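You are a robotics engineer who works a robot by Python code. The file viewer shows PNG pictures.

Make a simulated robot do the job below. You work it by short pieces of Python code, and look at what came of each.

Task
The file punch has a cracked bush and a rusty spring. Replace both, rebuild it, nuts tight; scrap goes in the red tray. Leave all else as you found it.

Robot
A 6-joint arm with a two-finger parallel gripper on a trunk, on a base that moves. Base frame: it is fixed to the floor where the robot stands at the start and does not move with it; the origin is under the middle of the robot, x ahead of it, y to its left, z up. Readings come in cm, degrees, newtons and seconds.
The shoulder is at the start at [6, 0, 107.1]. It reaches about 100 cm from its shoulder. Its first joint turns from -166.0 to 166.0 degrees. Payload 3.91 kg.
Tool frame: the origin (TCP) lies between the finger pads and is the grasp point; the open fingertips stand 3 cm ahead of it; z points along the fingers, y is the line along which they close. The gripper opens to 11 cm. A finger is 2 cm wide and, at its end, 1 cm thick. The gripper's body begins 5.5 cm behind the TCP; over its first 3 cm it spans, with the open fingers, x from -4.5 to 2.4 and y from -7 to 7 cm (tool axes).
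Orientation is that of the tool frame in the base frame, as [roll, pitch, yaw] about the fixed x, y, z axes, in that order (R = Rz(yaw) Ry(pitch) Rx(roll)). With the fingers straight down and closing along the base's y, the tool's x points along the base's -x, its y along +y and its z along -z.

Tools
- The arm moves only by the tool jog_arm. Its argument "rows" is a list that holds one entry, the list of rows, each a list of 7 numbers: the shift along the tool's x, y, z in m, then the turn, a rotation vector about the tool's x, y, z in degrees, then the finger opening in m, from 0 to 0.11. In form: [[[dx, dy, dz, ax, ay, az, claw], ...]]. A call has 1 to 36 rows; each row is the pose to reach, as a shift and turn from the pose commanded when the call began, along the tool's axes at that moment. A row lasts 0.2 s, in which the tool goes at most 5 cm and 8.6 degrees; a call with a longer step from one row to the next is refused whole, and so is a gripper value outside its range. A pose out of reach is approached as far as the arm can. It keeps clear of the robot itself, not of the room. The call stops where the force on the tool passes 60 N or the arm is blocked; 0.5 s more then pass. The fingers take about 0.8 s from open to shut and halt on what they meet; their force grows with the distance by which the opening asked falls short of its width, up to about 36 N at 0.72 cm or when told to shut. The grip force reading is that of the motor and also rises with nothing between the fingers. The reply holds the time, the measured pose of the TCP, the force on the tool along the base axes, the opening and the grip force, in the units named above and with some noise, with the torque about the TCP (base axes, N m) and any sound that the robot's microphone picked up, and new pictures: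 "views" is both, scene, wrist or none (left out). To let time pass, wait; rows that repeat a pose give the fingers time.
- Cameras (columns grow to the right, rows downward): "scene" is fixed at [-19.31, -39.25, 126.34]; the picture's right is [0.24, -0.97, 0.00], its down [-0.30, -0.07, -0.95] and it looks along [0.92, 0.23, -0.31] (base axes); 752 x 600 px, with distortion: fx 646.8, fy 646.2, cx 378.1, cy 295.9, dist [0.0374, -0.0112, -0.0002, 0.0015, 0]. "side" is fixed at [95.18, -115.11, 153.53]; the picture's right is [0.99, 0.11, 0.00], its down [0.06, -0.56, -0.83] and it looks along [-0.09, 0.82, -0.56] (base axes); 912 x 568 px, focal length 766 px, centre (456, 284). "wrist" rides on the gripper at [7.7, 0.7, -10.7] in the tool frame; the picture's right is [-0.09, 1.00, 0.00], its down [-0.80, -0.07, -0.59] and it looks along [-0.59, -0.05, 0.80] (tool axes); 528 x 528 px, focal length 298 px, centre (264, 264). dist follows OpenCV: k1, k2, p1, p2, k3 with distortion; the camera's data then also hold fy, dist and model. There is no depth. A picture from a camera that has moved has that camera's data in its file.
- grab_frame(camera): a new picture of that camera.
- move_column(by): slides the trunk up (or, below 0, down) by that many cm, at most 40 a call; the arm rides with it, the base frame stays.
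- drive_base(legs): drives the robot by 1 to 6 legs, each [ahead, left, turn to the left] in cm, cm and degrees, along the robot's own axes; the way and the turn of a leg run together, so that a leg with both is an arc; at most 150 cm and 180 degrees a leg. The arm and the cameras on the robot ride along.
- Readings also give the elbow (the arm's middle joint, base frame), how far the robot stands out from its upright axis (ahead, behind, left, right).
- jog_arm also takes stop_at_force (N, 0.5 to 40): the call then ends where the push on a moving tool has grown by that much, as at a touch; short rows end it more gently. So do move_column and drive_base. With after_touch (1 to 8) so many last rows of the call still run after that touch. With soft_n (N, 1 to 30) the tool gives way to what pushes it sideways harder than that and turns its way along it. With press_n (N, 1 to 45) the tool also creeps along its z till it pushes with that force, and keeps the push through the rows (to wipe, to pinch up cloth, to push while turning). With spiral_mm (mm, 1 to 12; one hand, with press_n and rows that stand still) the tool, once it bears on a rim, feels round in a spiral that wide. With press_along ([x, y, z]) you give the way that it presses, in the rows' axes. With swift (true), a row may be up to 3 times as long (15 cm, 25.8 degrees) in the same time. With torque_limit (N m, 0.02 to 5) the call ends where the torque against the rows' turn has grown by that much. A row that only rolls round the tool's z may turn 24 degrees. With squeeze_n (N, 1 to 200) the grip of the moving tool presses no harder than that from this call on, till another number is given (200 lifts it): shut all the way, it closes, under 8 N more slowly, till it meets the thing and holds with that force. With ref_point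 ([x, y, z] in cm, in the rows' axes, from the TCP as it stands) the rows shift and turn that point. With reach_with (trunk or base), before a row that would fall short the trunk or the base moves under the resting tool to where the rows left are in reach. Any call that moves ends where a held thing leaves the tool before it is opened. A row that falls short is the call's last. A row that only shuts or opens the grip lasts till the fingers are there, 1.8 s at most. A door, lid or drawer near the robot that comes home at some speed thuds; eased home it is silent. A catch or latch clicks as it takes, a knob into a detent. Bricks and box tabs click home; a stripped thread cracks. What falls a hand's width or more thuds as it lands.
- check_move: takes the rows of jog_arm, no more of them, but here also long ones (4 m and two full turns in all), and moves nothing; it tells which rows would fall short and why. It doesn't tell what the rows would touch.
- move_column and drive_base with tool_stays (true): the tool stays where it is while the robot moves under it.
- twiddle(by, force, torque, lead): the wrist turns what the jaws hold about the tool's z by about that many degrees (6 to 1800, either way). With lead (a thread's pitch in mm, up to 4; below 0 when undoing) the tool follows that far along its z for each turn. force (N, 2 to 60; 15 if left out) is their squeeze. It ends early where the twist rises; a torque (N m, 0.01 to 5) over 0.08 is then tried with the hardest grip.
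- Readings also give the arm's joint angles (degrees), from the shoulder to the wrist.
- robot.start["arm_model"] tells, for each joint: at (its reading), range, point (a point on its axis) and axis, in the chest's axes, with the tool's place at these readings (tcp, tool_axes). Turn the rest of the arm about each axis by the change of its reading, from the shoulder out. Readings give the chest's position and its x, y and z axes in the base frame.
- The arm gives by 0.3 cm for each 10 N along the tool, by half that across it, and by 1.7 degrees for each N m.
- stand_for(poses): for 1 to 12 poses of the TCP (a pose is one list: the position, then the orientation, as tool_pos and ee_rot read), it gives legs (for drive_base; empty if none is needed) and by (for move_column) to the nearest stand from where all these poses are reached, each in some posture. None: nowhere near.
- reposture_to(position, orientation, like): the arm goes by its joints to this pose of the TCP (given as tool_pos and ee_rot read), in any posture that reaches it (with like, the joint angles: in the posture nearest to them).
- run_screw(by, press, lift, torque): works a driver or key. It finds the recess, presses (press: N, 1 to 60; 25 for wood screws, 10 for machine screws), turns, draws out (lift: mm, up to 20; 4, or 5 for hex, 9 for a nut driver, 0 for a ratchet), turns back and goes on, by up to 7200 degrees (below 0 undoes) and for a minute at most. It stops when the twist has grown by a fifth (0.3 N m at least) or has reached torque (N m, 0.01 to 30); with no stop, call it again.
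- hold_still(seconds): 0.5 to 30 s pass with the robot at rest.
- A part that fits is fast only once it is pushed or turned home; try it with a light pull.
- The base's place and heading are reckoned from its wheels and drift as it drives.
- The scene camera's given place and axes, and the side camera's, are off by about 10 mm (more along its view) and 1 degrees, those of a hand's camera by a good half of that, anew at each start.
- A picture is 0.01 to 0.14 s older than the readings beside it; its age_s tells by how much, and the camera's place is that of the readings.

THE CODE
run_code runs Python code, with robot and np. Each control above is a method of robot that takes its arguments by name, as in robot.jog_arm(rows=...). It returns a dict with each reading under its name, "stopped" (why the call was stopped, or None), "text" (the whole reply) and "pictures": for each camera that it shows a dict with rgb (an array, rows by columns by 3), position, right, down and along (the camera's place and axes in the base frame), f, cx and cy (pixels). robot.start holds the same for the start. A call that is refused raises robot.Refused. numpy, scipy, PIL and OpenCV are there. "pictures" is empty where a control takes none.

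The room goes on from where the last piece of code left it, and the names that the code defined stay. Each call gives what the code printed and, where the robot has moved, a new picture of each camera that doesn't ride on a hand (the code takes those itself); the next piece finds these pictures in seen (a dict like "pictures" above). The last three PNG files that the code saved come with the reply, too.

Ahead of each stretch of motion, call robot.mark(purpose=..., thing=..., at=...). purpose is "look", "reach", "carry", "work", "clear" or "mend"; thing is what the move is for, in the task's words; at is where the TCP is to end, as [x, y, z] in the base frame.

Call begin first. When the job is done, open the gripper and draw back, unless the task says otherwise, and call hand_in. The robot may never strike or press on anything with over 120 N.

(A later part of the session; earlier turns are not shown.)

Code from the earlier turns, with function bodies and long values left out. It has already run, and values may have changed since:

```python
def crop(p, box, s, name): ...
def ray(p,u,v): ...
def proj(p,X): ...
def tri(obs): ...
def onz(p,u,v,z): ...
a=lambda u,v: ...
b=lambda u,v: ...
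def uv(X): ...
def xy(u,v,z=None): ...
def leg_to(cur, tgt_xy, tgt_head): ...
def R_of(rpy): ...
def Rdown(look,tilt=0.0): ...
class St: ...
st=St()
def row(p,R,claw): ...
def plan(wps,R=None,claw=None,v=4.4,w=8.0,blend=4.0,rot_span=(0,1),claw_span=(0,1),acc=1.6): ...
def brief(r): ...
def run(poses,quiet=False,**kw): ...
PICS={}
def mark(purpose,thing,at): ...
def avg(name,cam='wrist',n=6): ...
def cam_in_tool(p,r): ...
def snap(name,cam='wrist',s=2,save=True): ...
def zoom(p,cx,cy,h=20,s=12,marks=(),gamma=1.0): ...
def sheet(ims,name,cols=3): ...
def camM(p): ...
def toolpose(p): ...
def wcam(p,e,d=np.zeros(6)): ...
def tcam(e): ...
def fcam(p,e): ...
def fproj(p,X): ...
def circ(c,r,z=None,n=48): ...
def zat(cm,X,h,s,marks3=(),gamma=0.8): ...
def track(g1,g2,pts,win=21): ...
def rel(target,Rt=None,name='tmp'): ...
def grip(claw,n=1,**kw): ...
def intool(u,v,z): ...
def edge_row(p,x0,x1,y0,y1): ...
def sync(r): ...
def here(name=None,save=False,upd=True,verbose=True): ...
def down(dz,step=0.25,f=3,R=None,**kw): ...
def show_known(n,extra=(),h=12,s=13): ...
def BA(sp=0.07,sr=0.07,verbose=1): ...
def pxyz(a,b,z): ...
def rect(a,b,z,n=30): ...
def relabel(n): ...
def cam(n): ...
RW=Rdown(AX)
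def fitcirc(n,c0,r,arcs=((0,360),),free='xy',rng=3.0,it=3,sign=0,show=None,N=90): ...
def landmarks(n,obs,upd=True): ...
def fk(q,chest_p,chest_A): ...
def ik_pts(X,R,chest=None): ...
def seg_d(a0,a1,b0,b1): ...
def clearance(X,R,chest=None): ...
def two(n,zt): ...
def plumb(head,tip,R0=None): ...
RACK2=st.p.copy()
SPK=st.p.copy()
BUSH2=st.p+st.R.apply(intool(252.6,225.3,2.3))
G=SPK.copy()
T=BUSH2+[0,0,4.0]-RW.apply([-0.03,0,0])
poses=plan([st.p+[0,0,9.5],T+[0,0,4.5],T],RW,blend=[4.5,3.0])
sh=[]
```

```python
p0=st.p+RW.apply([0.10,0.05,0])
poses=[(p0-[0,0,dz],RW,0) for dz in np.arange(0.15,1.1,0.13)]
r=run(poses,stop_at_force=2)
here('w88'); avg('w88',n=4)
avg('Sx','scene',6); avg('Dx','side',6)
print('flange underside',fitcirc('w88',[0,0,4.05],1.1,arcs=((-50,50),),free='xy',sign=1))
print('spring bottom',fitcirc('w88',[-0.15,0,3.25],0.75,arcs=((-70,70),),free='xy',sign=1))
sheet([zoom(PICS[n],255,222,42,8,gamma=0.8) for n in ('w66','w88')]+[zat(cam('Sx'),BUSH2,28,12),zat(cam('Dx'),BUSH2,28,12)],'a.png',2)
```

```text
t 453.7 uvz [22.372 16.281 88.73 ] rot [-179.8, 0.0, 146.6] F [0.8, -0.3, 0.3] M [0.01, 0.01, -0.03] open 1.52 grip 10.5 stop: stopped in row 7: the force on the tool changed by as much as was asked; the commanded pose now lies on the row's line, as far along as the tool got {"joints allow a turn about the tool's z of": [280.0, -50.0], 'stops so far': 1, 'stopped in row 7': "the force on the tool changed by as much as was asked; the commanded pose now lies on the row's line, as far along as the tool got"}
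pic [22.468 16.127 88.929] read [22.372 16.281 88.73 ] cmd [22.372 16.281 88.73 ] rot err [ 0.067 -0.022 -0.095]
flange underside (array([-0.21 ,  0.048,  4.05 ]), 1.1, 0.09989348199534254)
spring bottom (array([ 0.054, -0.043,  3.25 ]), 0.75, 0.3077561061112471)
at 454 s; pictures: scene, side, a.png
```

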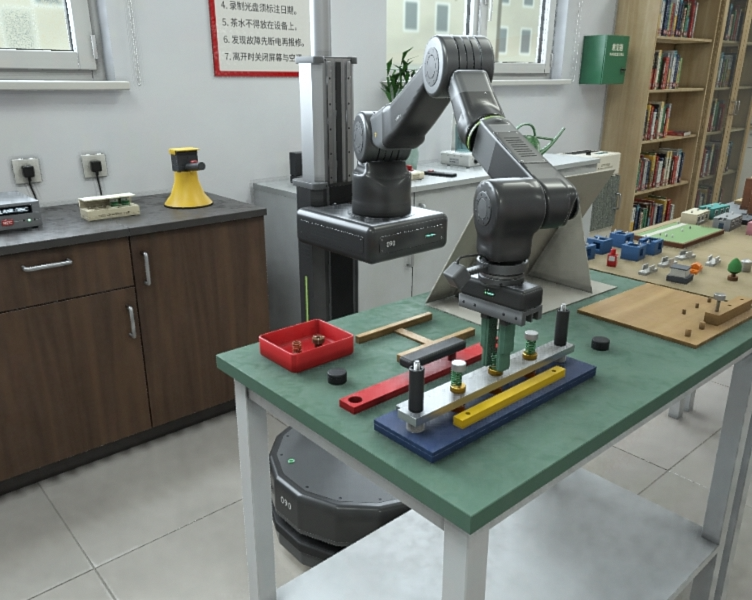

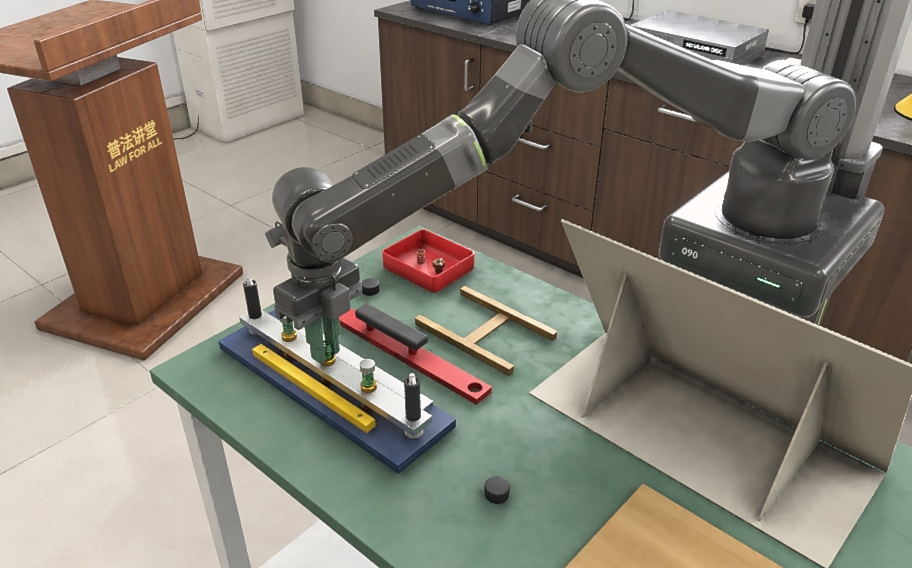

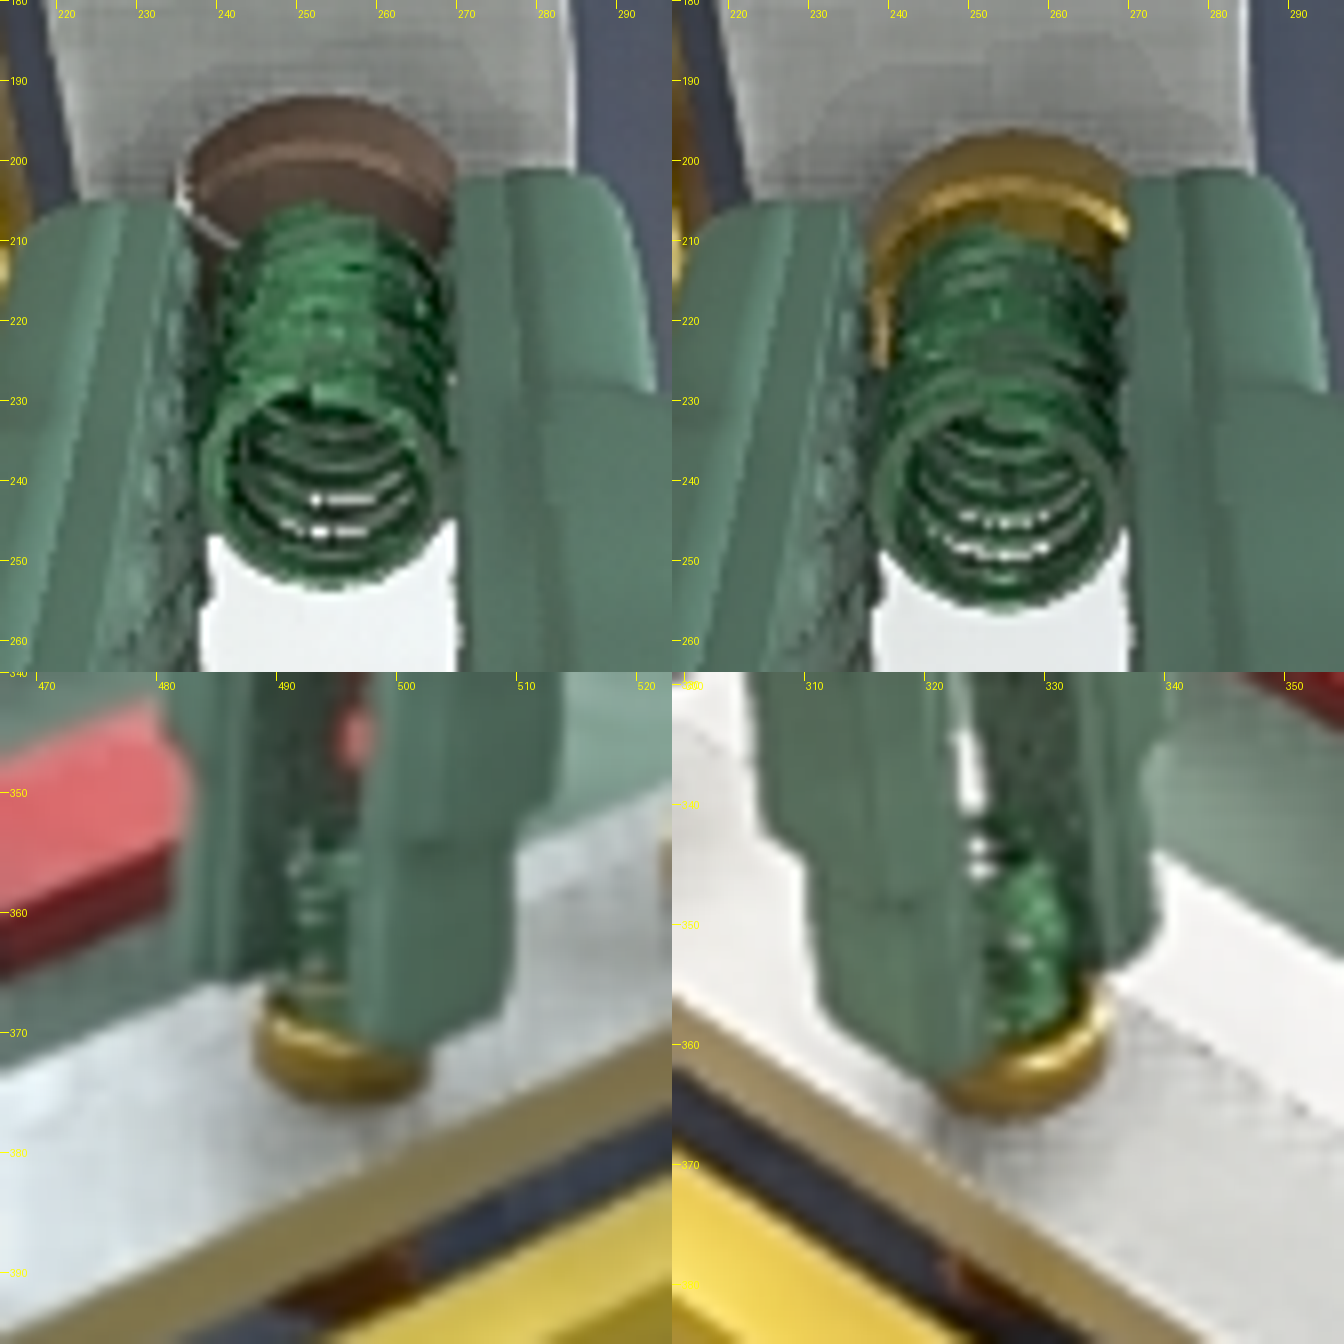

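```python
mark('clear','good spring',st.p+[0,0,8])
r=run([(st.p,st.R,c) for c in (1.9,2.5,3.4)])
here('w89'); avg('w89',n=4)
cf=fitcirc('w89',[-0.2,0,4.05],1.1,arcs=((-70,70),),free='xy',sign=1); cs=fitcirc('w89',[-0.15,0,1.2],0.75,arcs=((130,230),),free='xy',sign=1)
print('flange underside',cf,'spring top',cs)
avg('Sx','scene',6); avg('Dx','side',6)
sheet([zoom(PICS[n],255,222,42,8,gamma=0.8) for n in ('w65','w89')]+[zat(cam('Sx'),BUSH2,28,12),zat(cam('Dx'),BUSH2,28,12)],'a.png',2)
print(uv(RACK2))
for n in ['w%d'%k for k in range(50,64)]:
    print(n,uv(toolpose(PICS[n])[0]).round(2))
```

```text
t 454.9 uvz [22.5   16.272 88.78 ] rot [-179.9, 0.0, 146.5] F [0.9, 0.3, -0.4] M [-0.01, -0.01, -0.02] open 3.41 grip 0.0 stop: None {'mean force': [-0.11, -0.11, 0.42], "joints allow a turn about the tool's z of": [280.0, -50.0], 'stops so far': 1}
pic [22.526 16.219 88.826] read [22.5   16.272 88.78 ] cmd [22.396 16.243 88.78 ] rot err [ 0.004  0.041 -0.163]
flange underside (array([-0.185, -0.016,  4.05 ]), 1.1, 0.10035706916379859) spring top (array([-0.176, -0.043,  1.2  ]), 0.75, 0.10185920312396315)
[79.233  8.516 88.102]
w50 [14.39 16.21 88.56]
w51 [79.01  8.51 91.56]
w52 [79.36  8.56 87.98]
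w53 [79.31  8.58 87.96]
w54 [14.79 15.99 96.39]
w55 [14.47 15.98 90.38]
w56 [14.43 15.99 90.34]
w57 [22.72 16.1  93.77]
w58 [22.77 16.49 90.5 ]
w59 [22.55 16.29 90.44]
w60 [22.6  16.41 96.76]
w61 [79.16  8.29 91.59]
w62 [79.39  8.51 88.14]
w63 [79.33  8.54 88.12]
at 455 s; pictures: scene, side, a.png
```

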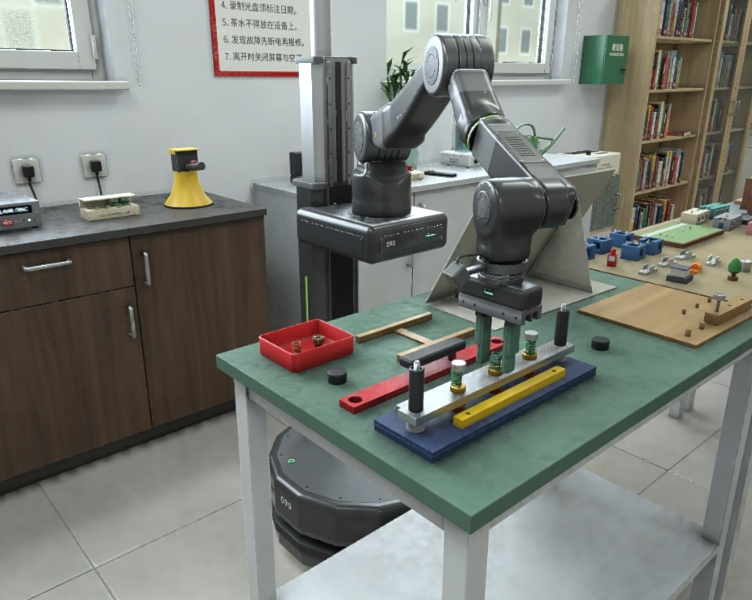

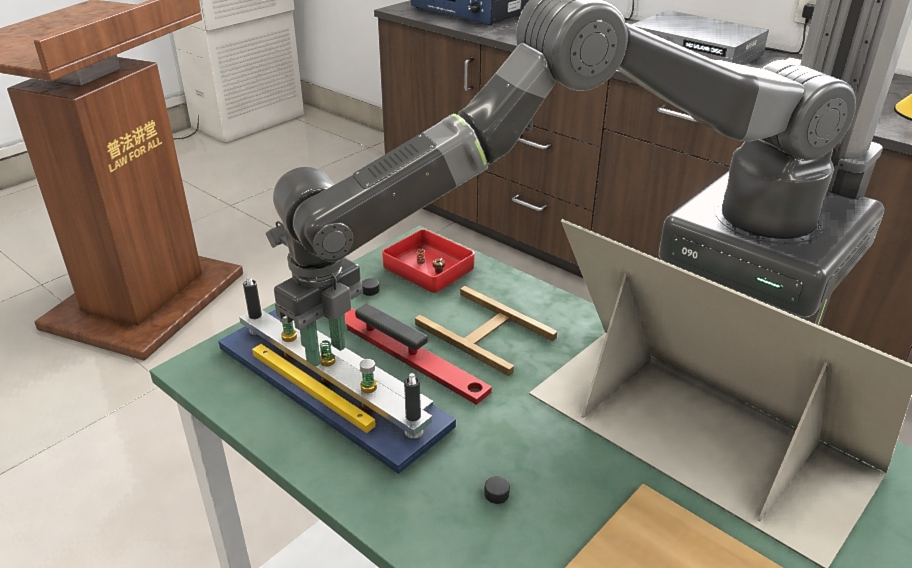

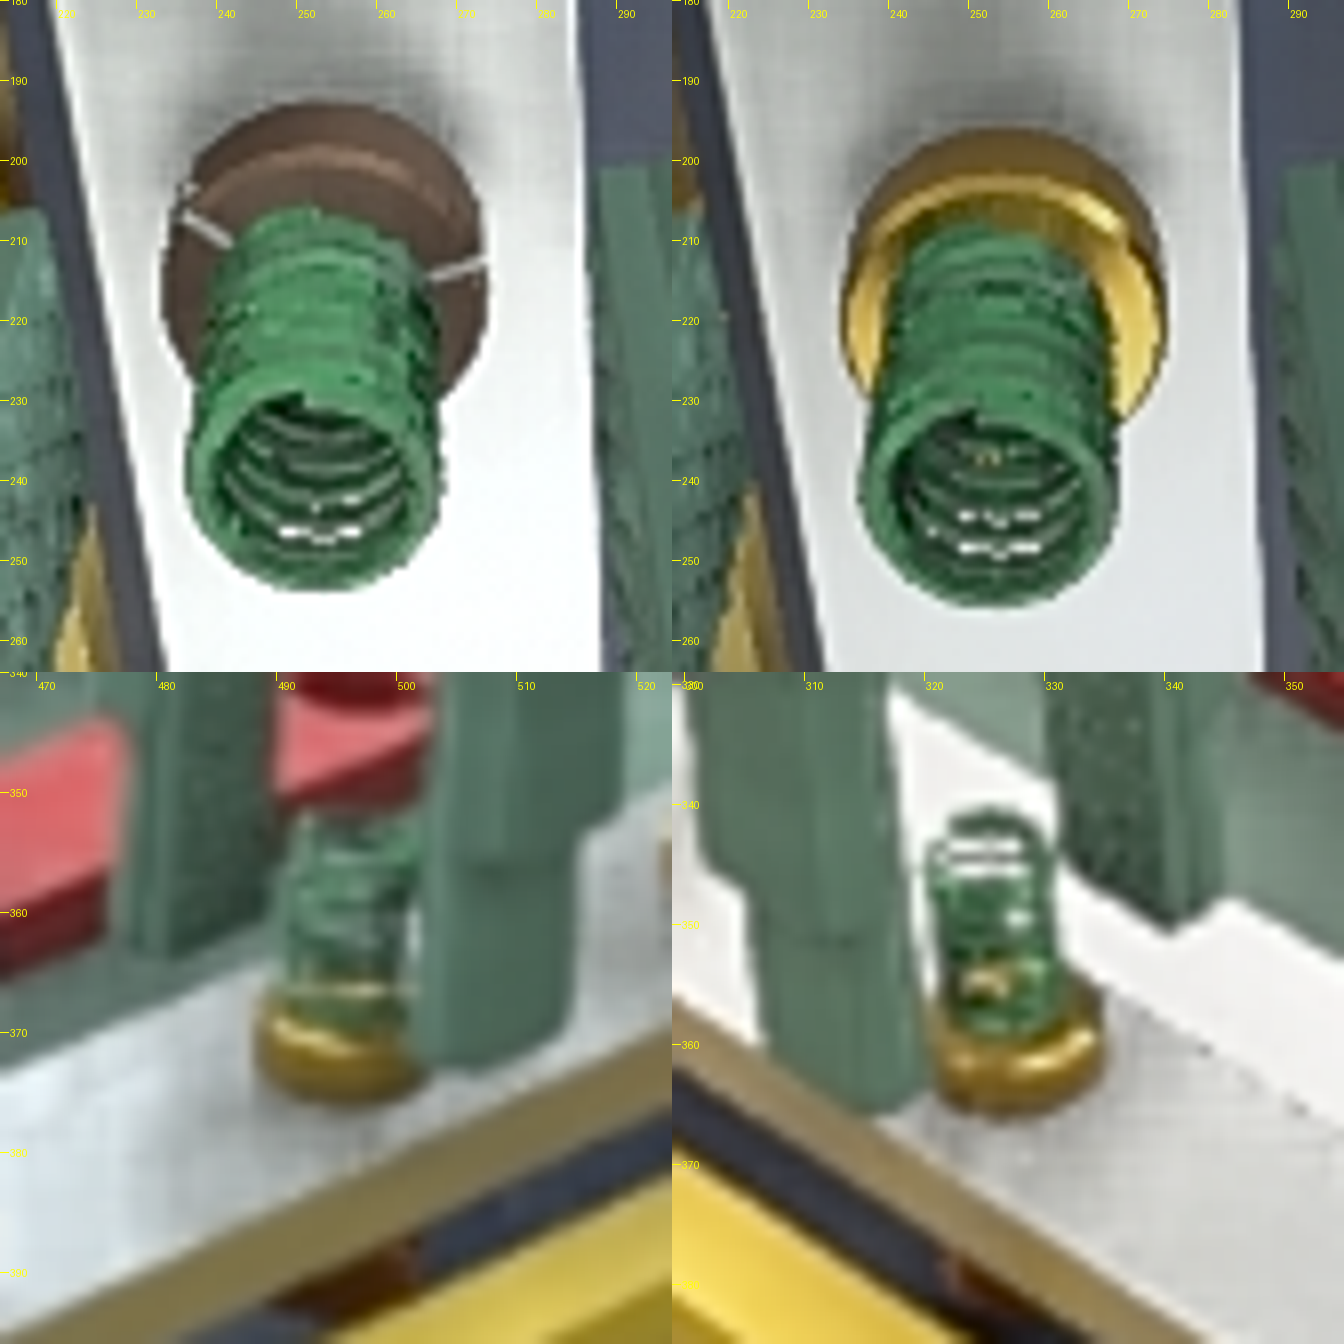

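```python
BUSH2=0.5*(BUSH2+st.p+st.R.apply([-0.185,-0.016,3.3])); print(uv(BUSH2))
G=RACK2.copy()
poses=plan([st.p+[0,0,10],xy(46,15,98.8),G+[0,0,7.5],G],RW,claw=4.2,blend=[5,8,4],claw_span=(0.15,0.6))
print([tuple(map(float,uv(q[0]).round(1))) for q in poses],min(clearance(q[0],q[1])[0] for q in poses))
mark('reach','pin',G)
r=run(poses)
here('w90'); avg('w90',n=4)
avg('Sx','scene',6)
sheet([zoom(PICS[n],255,228,42,8,gamma=0.8) for n in ('w90','w63','w62','w52')],'a.png',2)
```

```text
[22.627 16.243 85.447]
[(22.4, 16.2, 89.7), (22.4, 16.2, 92.2), (22.8, 16.2, 96.1), (26.1, 16.0, 98.7), (30.5, 15.8, 98.8), (34.9, 15.6, 98.8), (39.2, 15.3, 98.8), (43.6, 15.0, 98.7), (48.0, 14.5, 98.5), (52.3, 13.8, 98.2), (56.6, 12.9, 97.8), (60.9, 12.1, 97.4), (65.2, 11.3, 97.0), (69.4, 10.4, 96.5), (73.7, 9.6, 96.1), (77.8, 8.8, 95.1), (79.2, 8.5, 91.5), (79.2, 8.5, 89.0), (79.2, 8.5, 88.1)] 5.7
t 459.1 uvz [79.425  8.323 88.05 ] rot [-179.9, -0.3, 146.4] F [-0.2, 0.1, -0.3] M [0.0, 0.01, 0.01] open 4.23 grip 0.0 stop: None {"joints allow a turn about the tool's z of": [240.0, -100.0], 'stops so far': 1}
pic [79.55   8.273 88.27 ] read [79.425  8.323 88.05 ] cmd [79.233  8.516 88.102] rot err [0.004 0.282 0.041]
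at 459 s; pictures: scene, side, a.png
```

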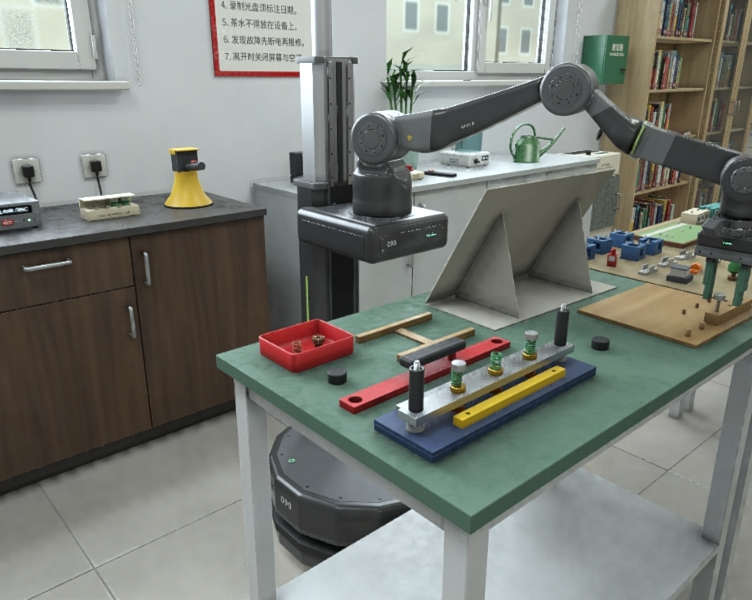

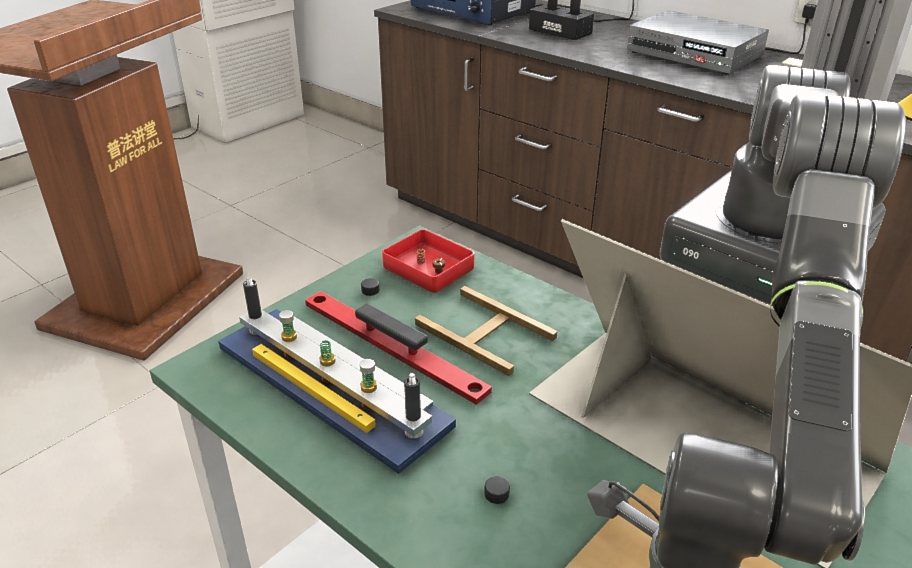

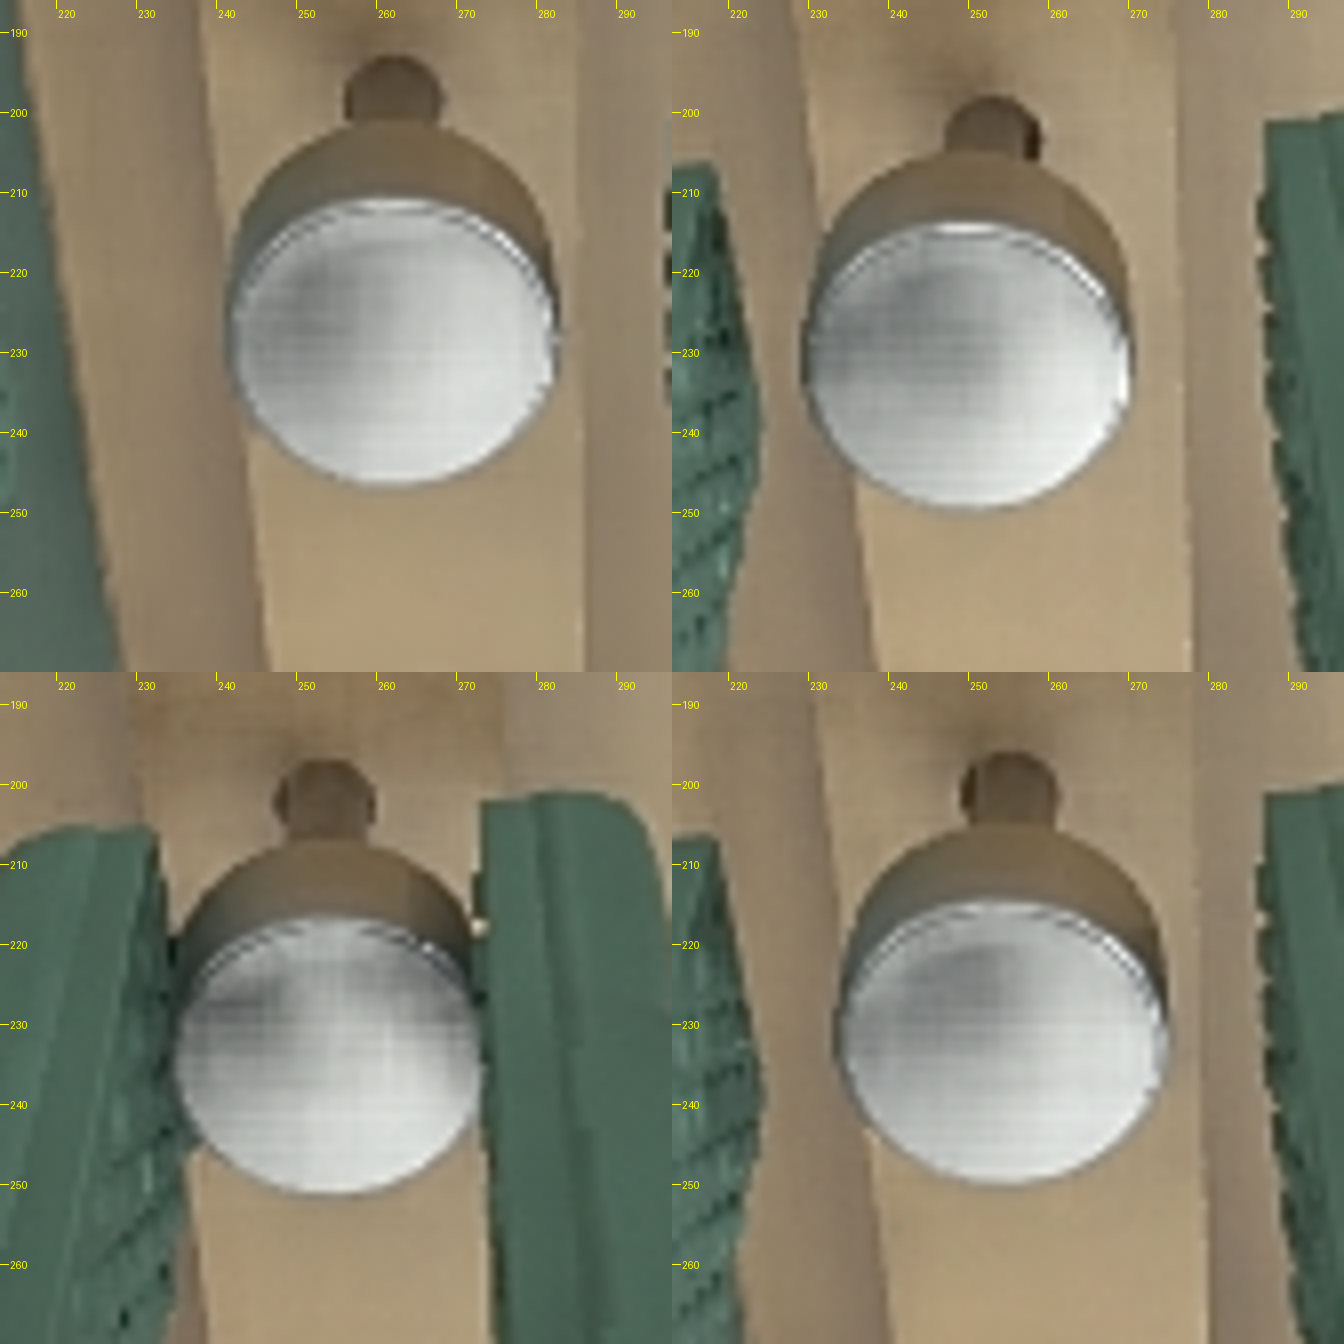

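```python
zr=st.p[2]-82.97
ch=intool(262.2,198.7,zr); hd=fitcirc('w90',intool(262,228.5,1.85),1.0,arcs=((100,260),),free='xy')[0]; print(ch,hd)
d=st.R.apply([hd[0]+0.08,ch[1],0])
G=st.p+d-[0,0,0.1]
r=run([(st.p+d*0.6,RW,3.6),(G,RW,3.0)])
here('w91'); 
print(intool(*[254,233.5],1.75))
sheet([zoom(PICS[n],255,228,42,8,gamma=0.8) for n in ('w91','w62')],'a.png',2)
```

```text
[0.233 0.416 5.147] [0.184 0.41  1.85 ]
t 460.8 uvz [78.915  8.675 87.94 ] rot [-180.0, 0.3, 146.5] F [-0.7, -0.1, 0.8] M [0.0, 0.02, 0.0] open 3.02 grip 0.0 stop: None {"joints allow a turn about the tool's z of": [240.0, -100.0], 'stops so far': 1}
pic [78.998  8.703 88.105] read [78.915  8.675 87.94 ] cmd [79.025  8.873 88.017] rot err [-0.129 -0.23  -0.032]
[0.005 0.017 1.75 ]
at 461 s; pictures: scene, side, a.png
```

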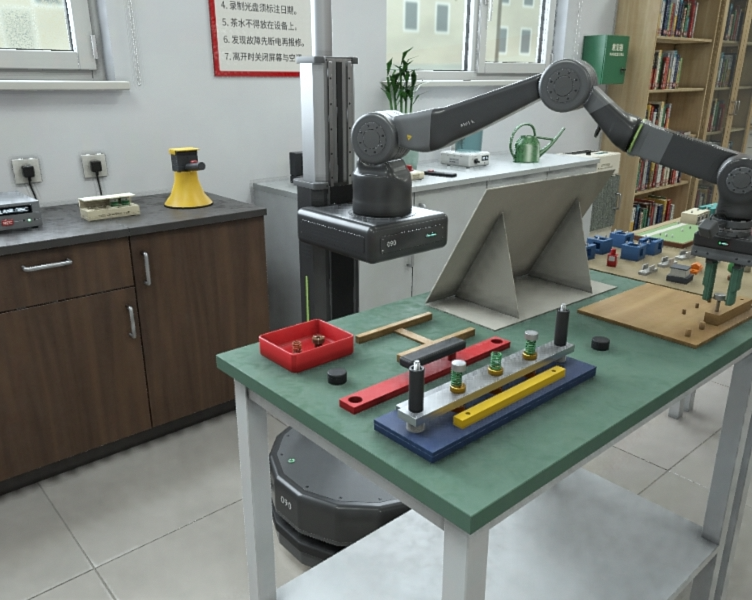

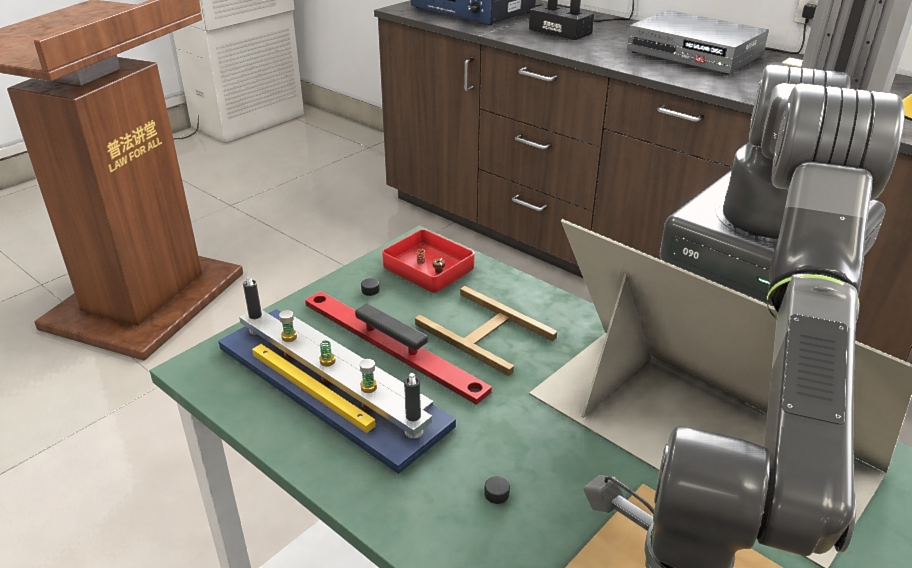

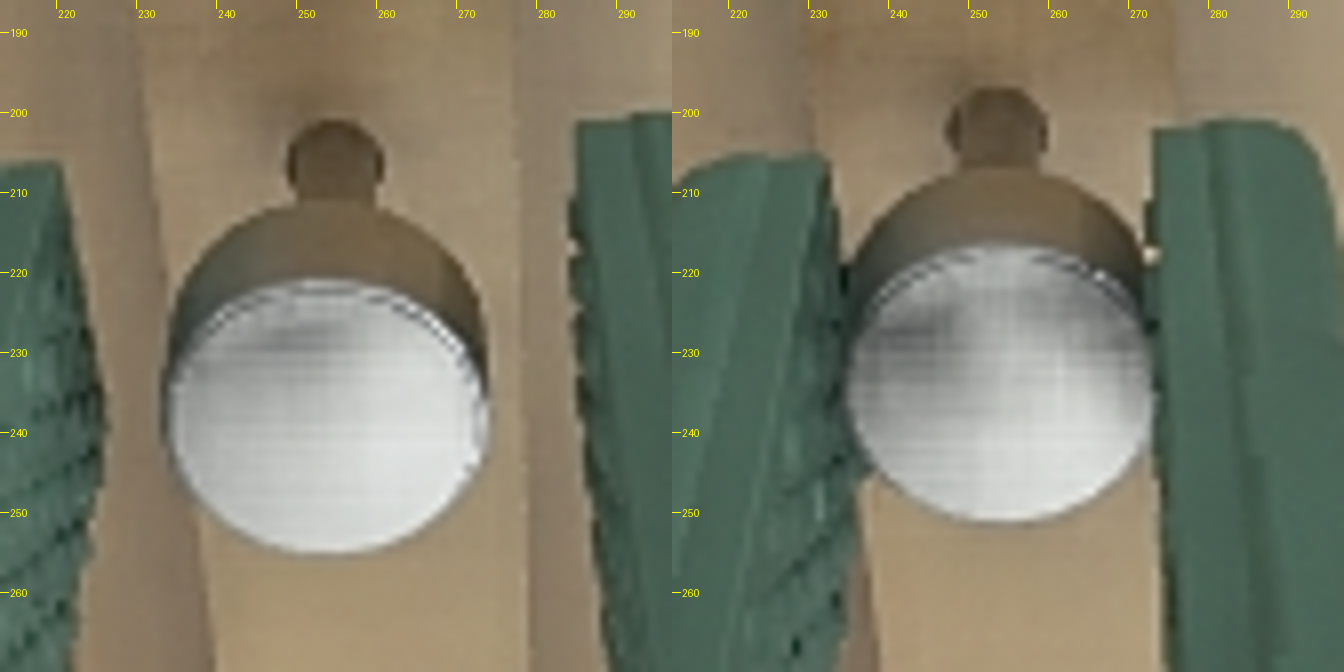

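```python
r=grip(0,squeeze_n=20)
here('w92',upd=False)
mark('carry','pin',BUSH2+[0,0,4.9])
r=run(plan([st.p+[0,0,3.6]],st.R,v=1.2),stop_at_force=6)
here('w93'); avg('w93',n=4)
sheet([zoom(PICS[n],255,215,42,8,gamma=0.8) for n in ('w92','w93','w61','w60')],'a.png',2)
```

```text
t 462.1 uvz [78.887  8.681 87.89 ] rot [179.7, 0.2, 146.6] F [0.4, -0.3, 0.1] M [-0.03, 0.0, -0.04] open 1.85 grip 16.9 stop: None {'mean force': [0.18, 0.11, 0.19], "joints allow a turn about the tool's z of": [240.0, -100.0], 'stops so far': 1}
pic [79.024  8.649 87.997] read [78.887  8.681 87.89 ] cmd [79.011  8.836 88.018] rot err [ 0.101 -0.174 -0.001]
t 463.9 uvz [78.852  8.802 91.49 ] rot [179.7, 0.2, 146.6] F [0.0, 0.2, -0.3] M [0.02, -0.06, 0.01] open 1.85 grip 17.3 stop: None {"joints allow a turn about the tool's z of": [240.0, -100.0], 'stops so far': 1}
pic [79.029  8.664 91.575] read [78.852  8.802 91.49 ] cmd [79.011  8.836 91.618] rot err [ 0.262 -0.188 -0.005]
at 464 s; pictures: scene, side, a.png
```

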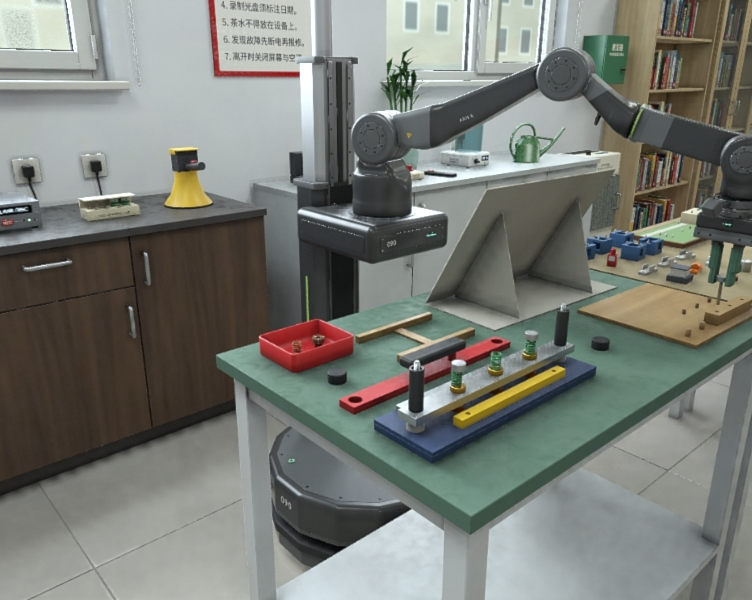

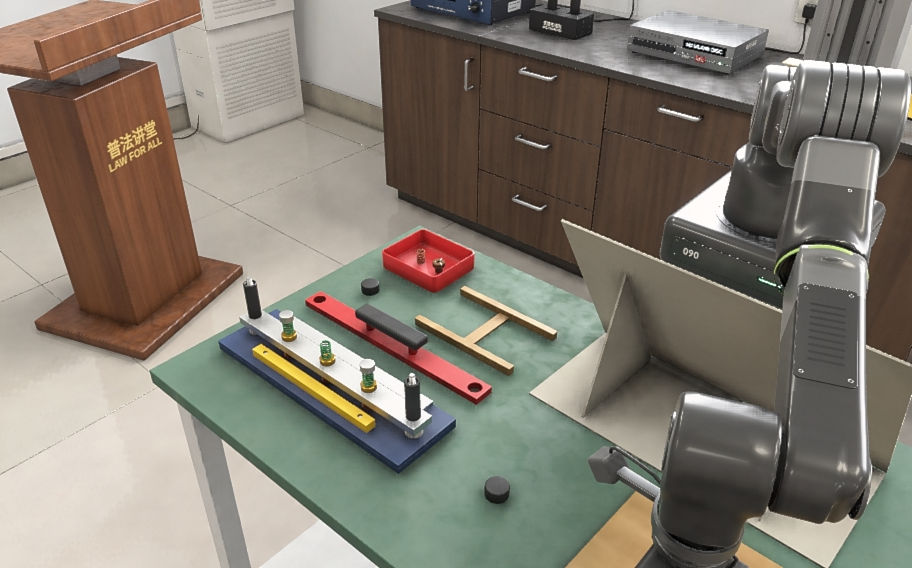

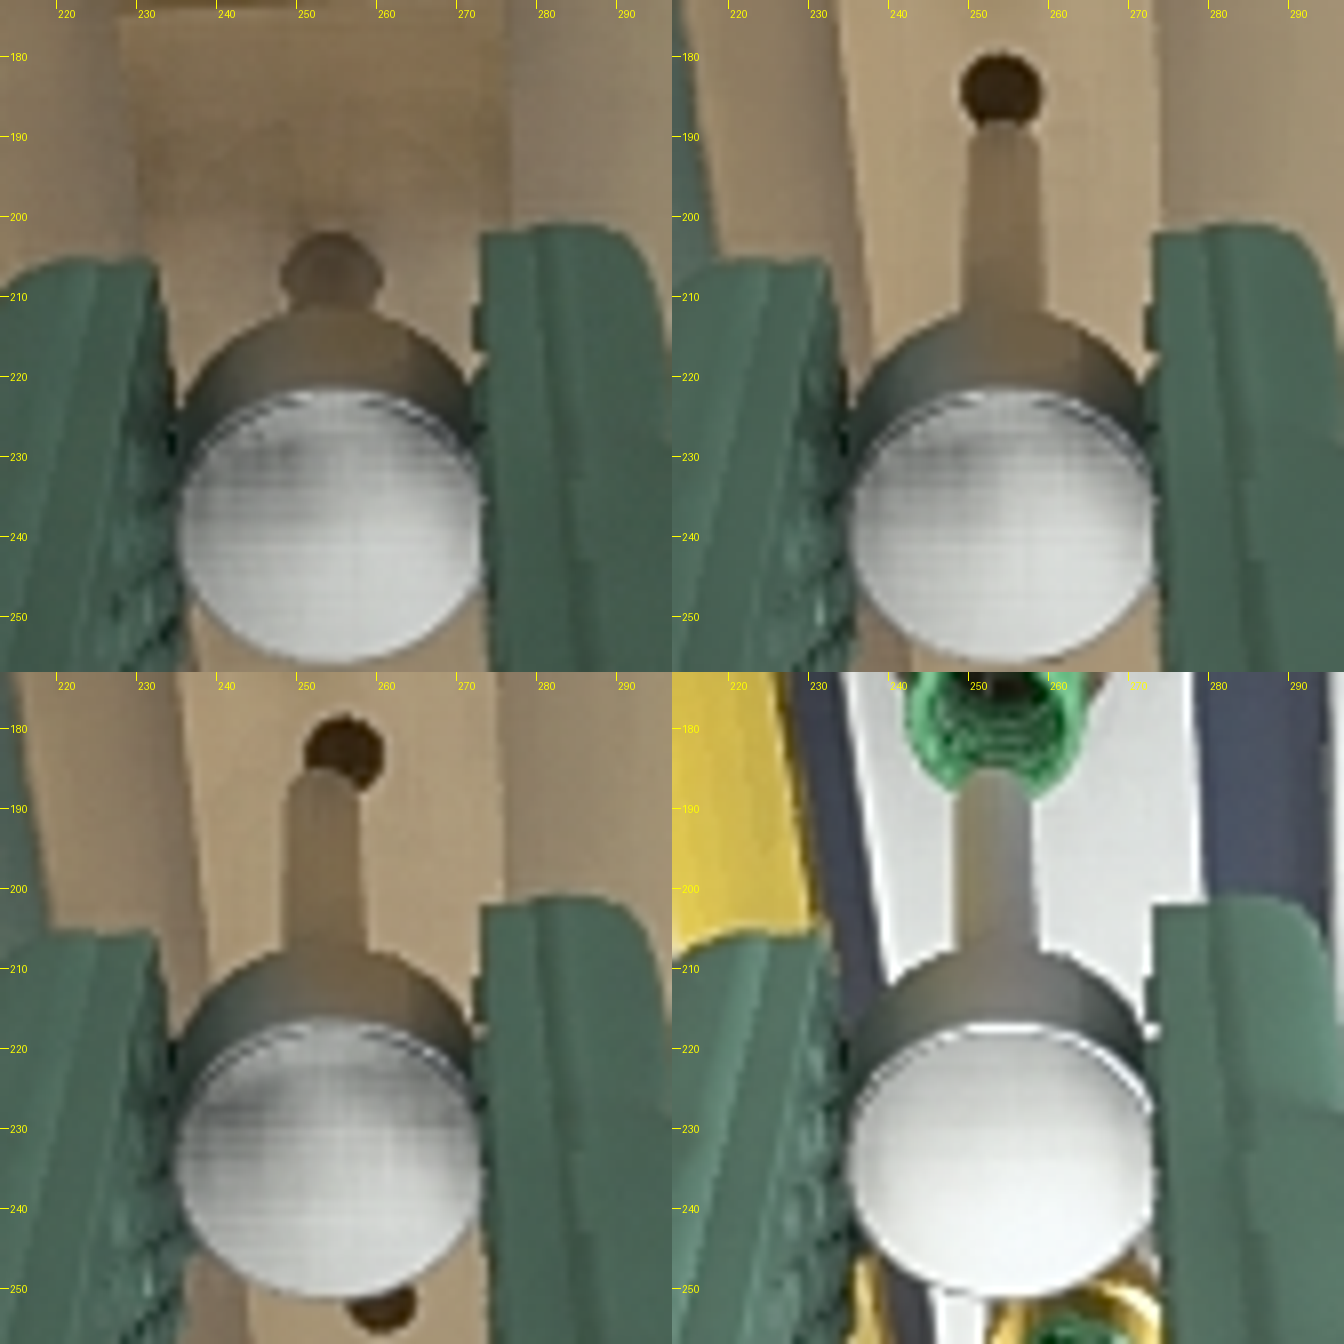

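```python
tip=intool(254.3,188.3,7.2)-[0.28,0,0]; head=fitcirc('w93',intool(254.2,238.4,1.7),0.96,arcs=((135,225),(-35,35)),free='xy')[0]
print(tip,head)
RP=plumb(head,tip); print((RW.inv()*RP).as_rotvec(degrees=True))
T=BUSH2+[0,0,3.3]-RP.apply(tip); print(uv(T))
poses=plan([st.p+[0,0,5],xy(46,15,102),np.r_[T[:2],102.0],T],RP,blend=[4,8,3.5])
print([tuple(map(float,uv(q[0]).round(1))) for q in poses],robot.check_move(rows=[[row(*q) for q in poses]])['text'][:200])
r=run(poses)
here('w94'); avg('w94',n=4)
avg('Sx','scene',6); avg('Dx','side',6)
X=BUSH2+[0,0,2]
sheet([zoom(PICS[n],255,180,28,12,gamma=0.8) for n in ('w94','w54')]+[zat(cam('Sx'),X,28,12),zat(cam('Dx'),X,28,12)],'a.png',2)
```

```text
[-0.233 -0.105  7.2  ] [-0.29   0.004  1.7  ]
[-1.132 -0.592 -0.   ]
[22.32  16.199 95.945]
[(79.0, 8.8, 92.5), (78.6, 8.9, 94.8), (75.7, 9.4, 97.1), (71.5, 10.2, 97.8), (67.3, 11.0, 98.5), (63.1, 11.8, 99.2), (58.9, 12.6, 99.9), (54.7, 13.4, 100.6), (50.5, 14.1, 101.2), (46.3, 14.7, 101.7), (42.0, 15.1, 101.9), (37.7, 15.4, 102.0), (33.4, 15.6, 102.0), (29.1, 15.9, 102.0), (24.8, 16.1, 101.9), (22.4, 16.2, 99.2), (22.3, 16.2, 96.8), (22.3, 16.2, 95.9)] every row is in reach
t 468.7 uvz [22.181 16.223 95.85 ] rot [178.9, 0.5, 146.1] F [0.2, 0.8, -1.9] M [0.01, 0.0, 0.01] open 1.85 grip 17.5 stop: None {"joints allow a turn about the tool's z of": [280.0, -50.0], 'stops so far': 1}
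pic [22.157 16.245 95.969] read [22.181 16.223 95.85 ] cmd [22.32  16.199 95.945] rot err [-0.015  0.098 -0.399]
at 469 s; pictures: scene, side, a.png
```

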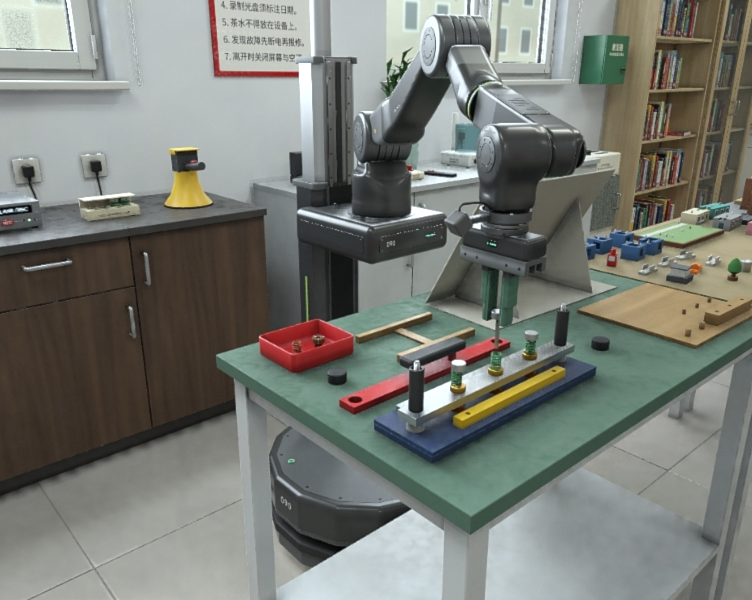

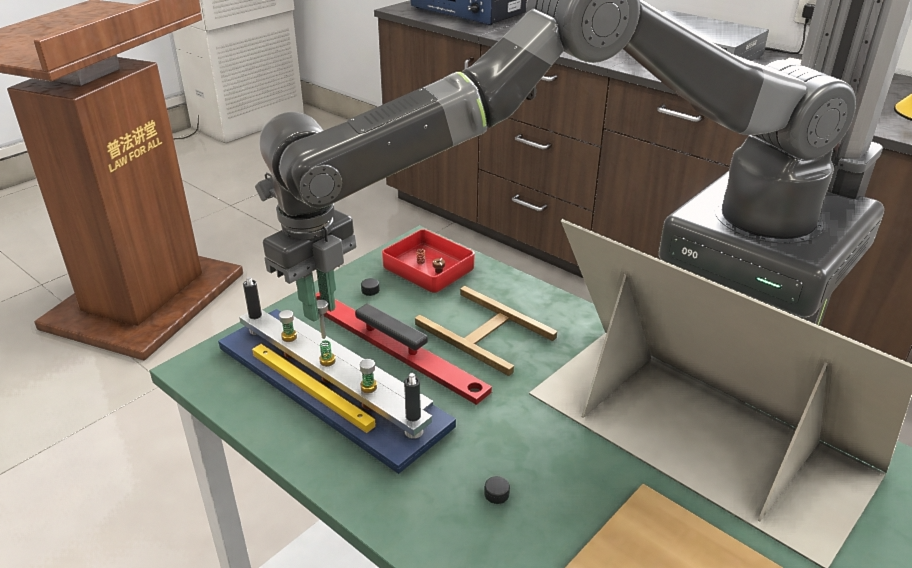

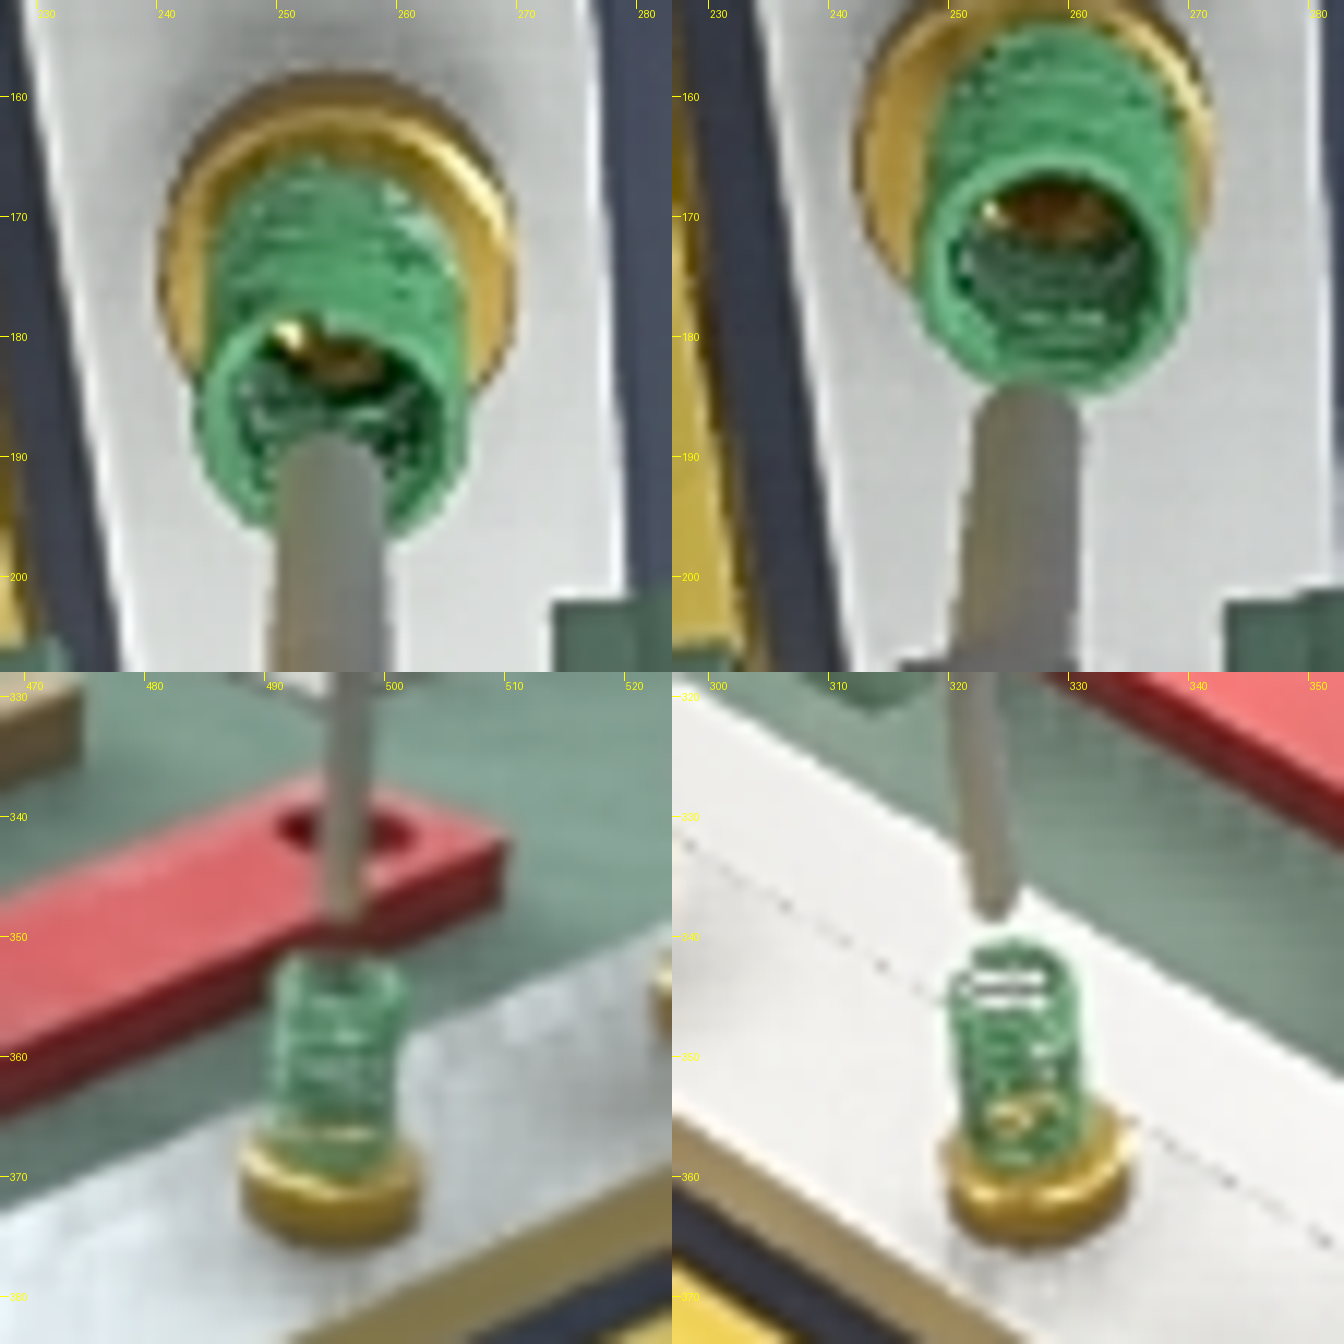

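```python
dn=st.R.inv().apply([0,0,-1]); sh=[]
h=st.p[2]+st.R.apply(tip)[2]-85.42
e=tip+dn*h; print('h',h,'expected top',e)
c1=fitcirc('w94',e+dn*0.08,1.1,arcs=((70,125),(235,290)),free='xy',sign=1,show=sh)[0]; print('flange sides',c1-(e+dn*0.08))
c2=fitcirc('w94',e+dn*0.75,1.1,arcs=((-65,65),),free='xy',sign=1,show=sh)[0]; print('flange underside',c2-(e+dn*0.75))
c3=fitcirc('w94',e-dn*2.05,0.75,arcs=((90,150),(210,270)),free='xy',sign=1,show=sh)[0]; print('spring top',c3-(e-dn*2.05))
c4=fitcirc('w94',tip,0.28,arcs=((-75,75),),free='xy',rng=1.5,show=sh)[0]; print('tip',c4,tip)
sheet(sh,'a.png',2)
```

```text
h 3.3201758649223763 expected top [-0.2   -0.169 10.519]
flange sides [-0.242 -0.012  0.   ]
flange underside [-0.216 -0.003  0.   ]
spring top [-0.22  -0.024  0.   ]
tip [-0.214 -0.117  7.2  ] [-0.233 -0.105  7.2  ]
at 469 s; pictures: a.png
```

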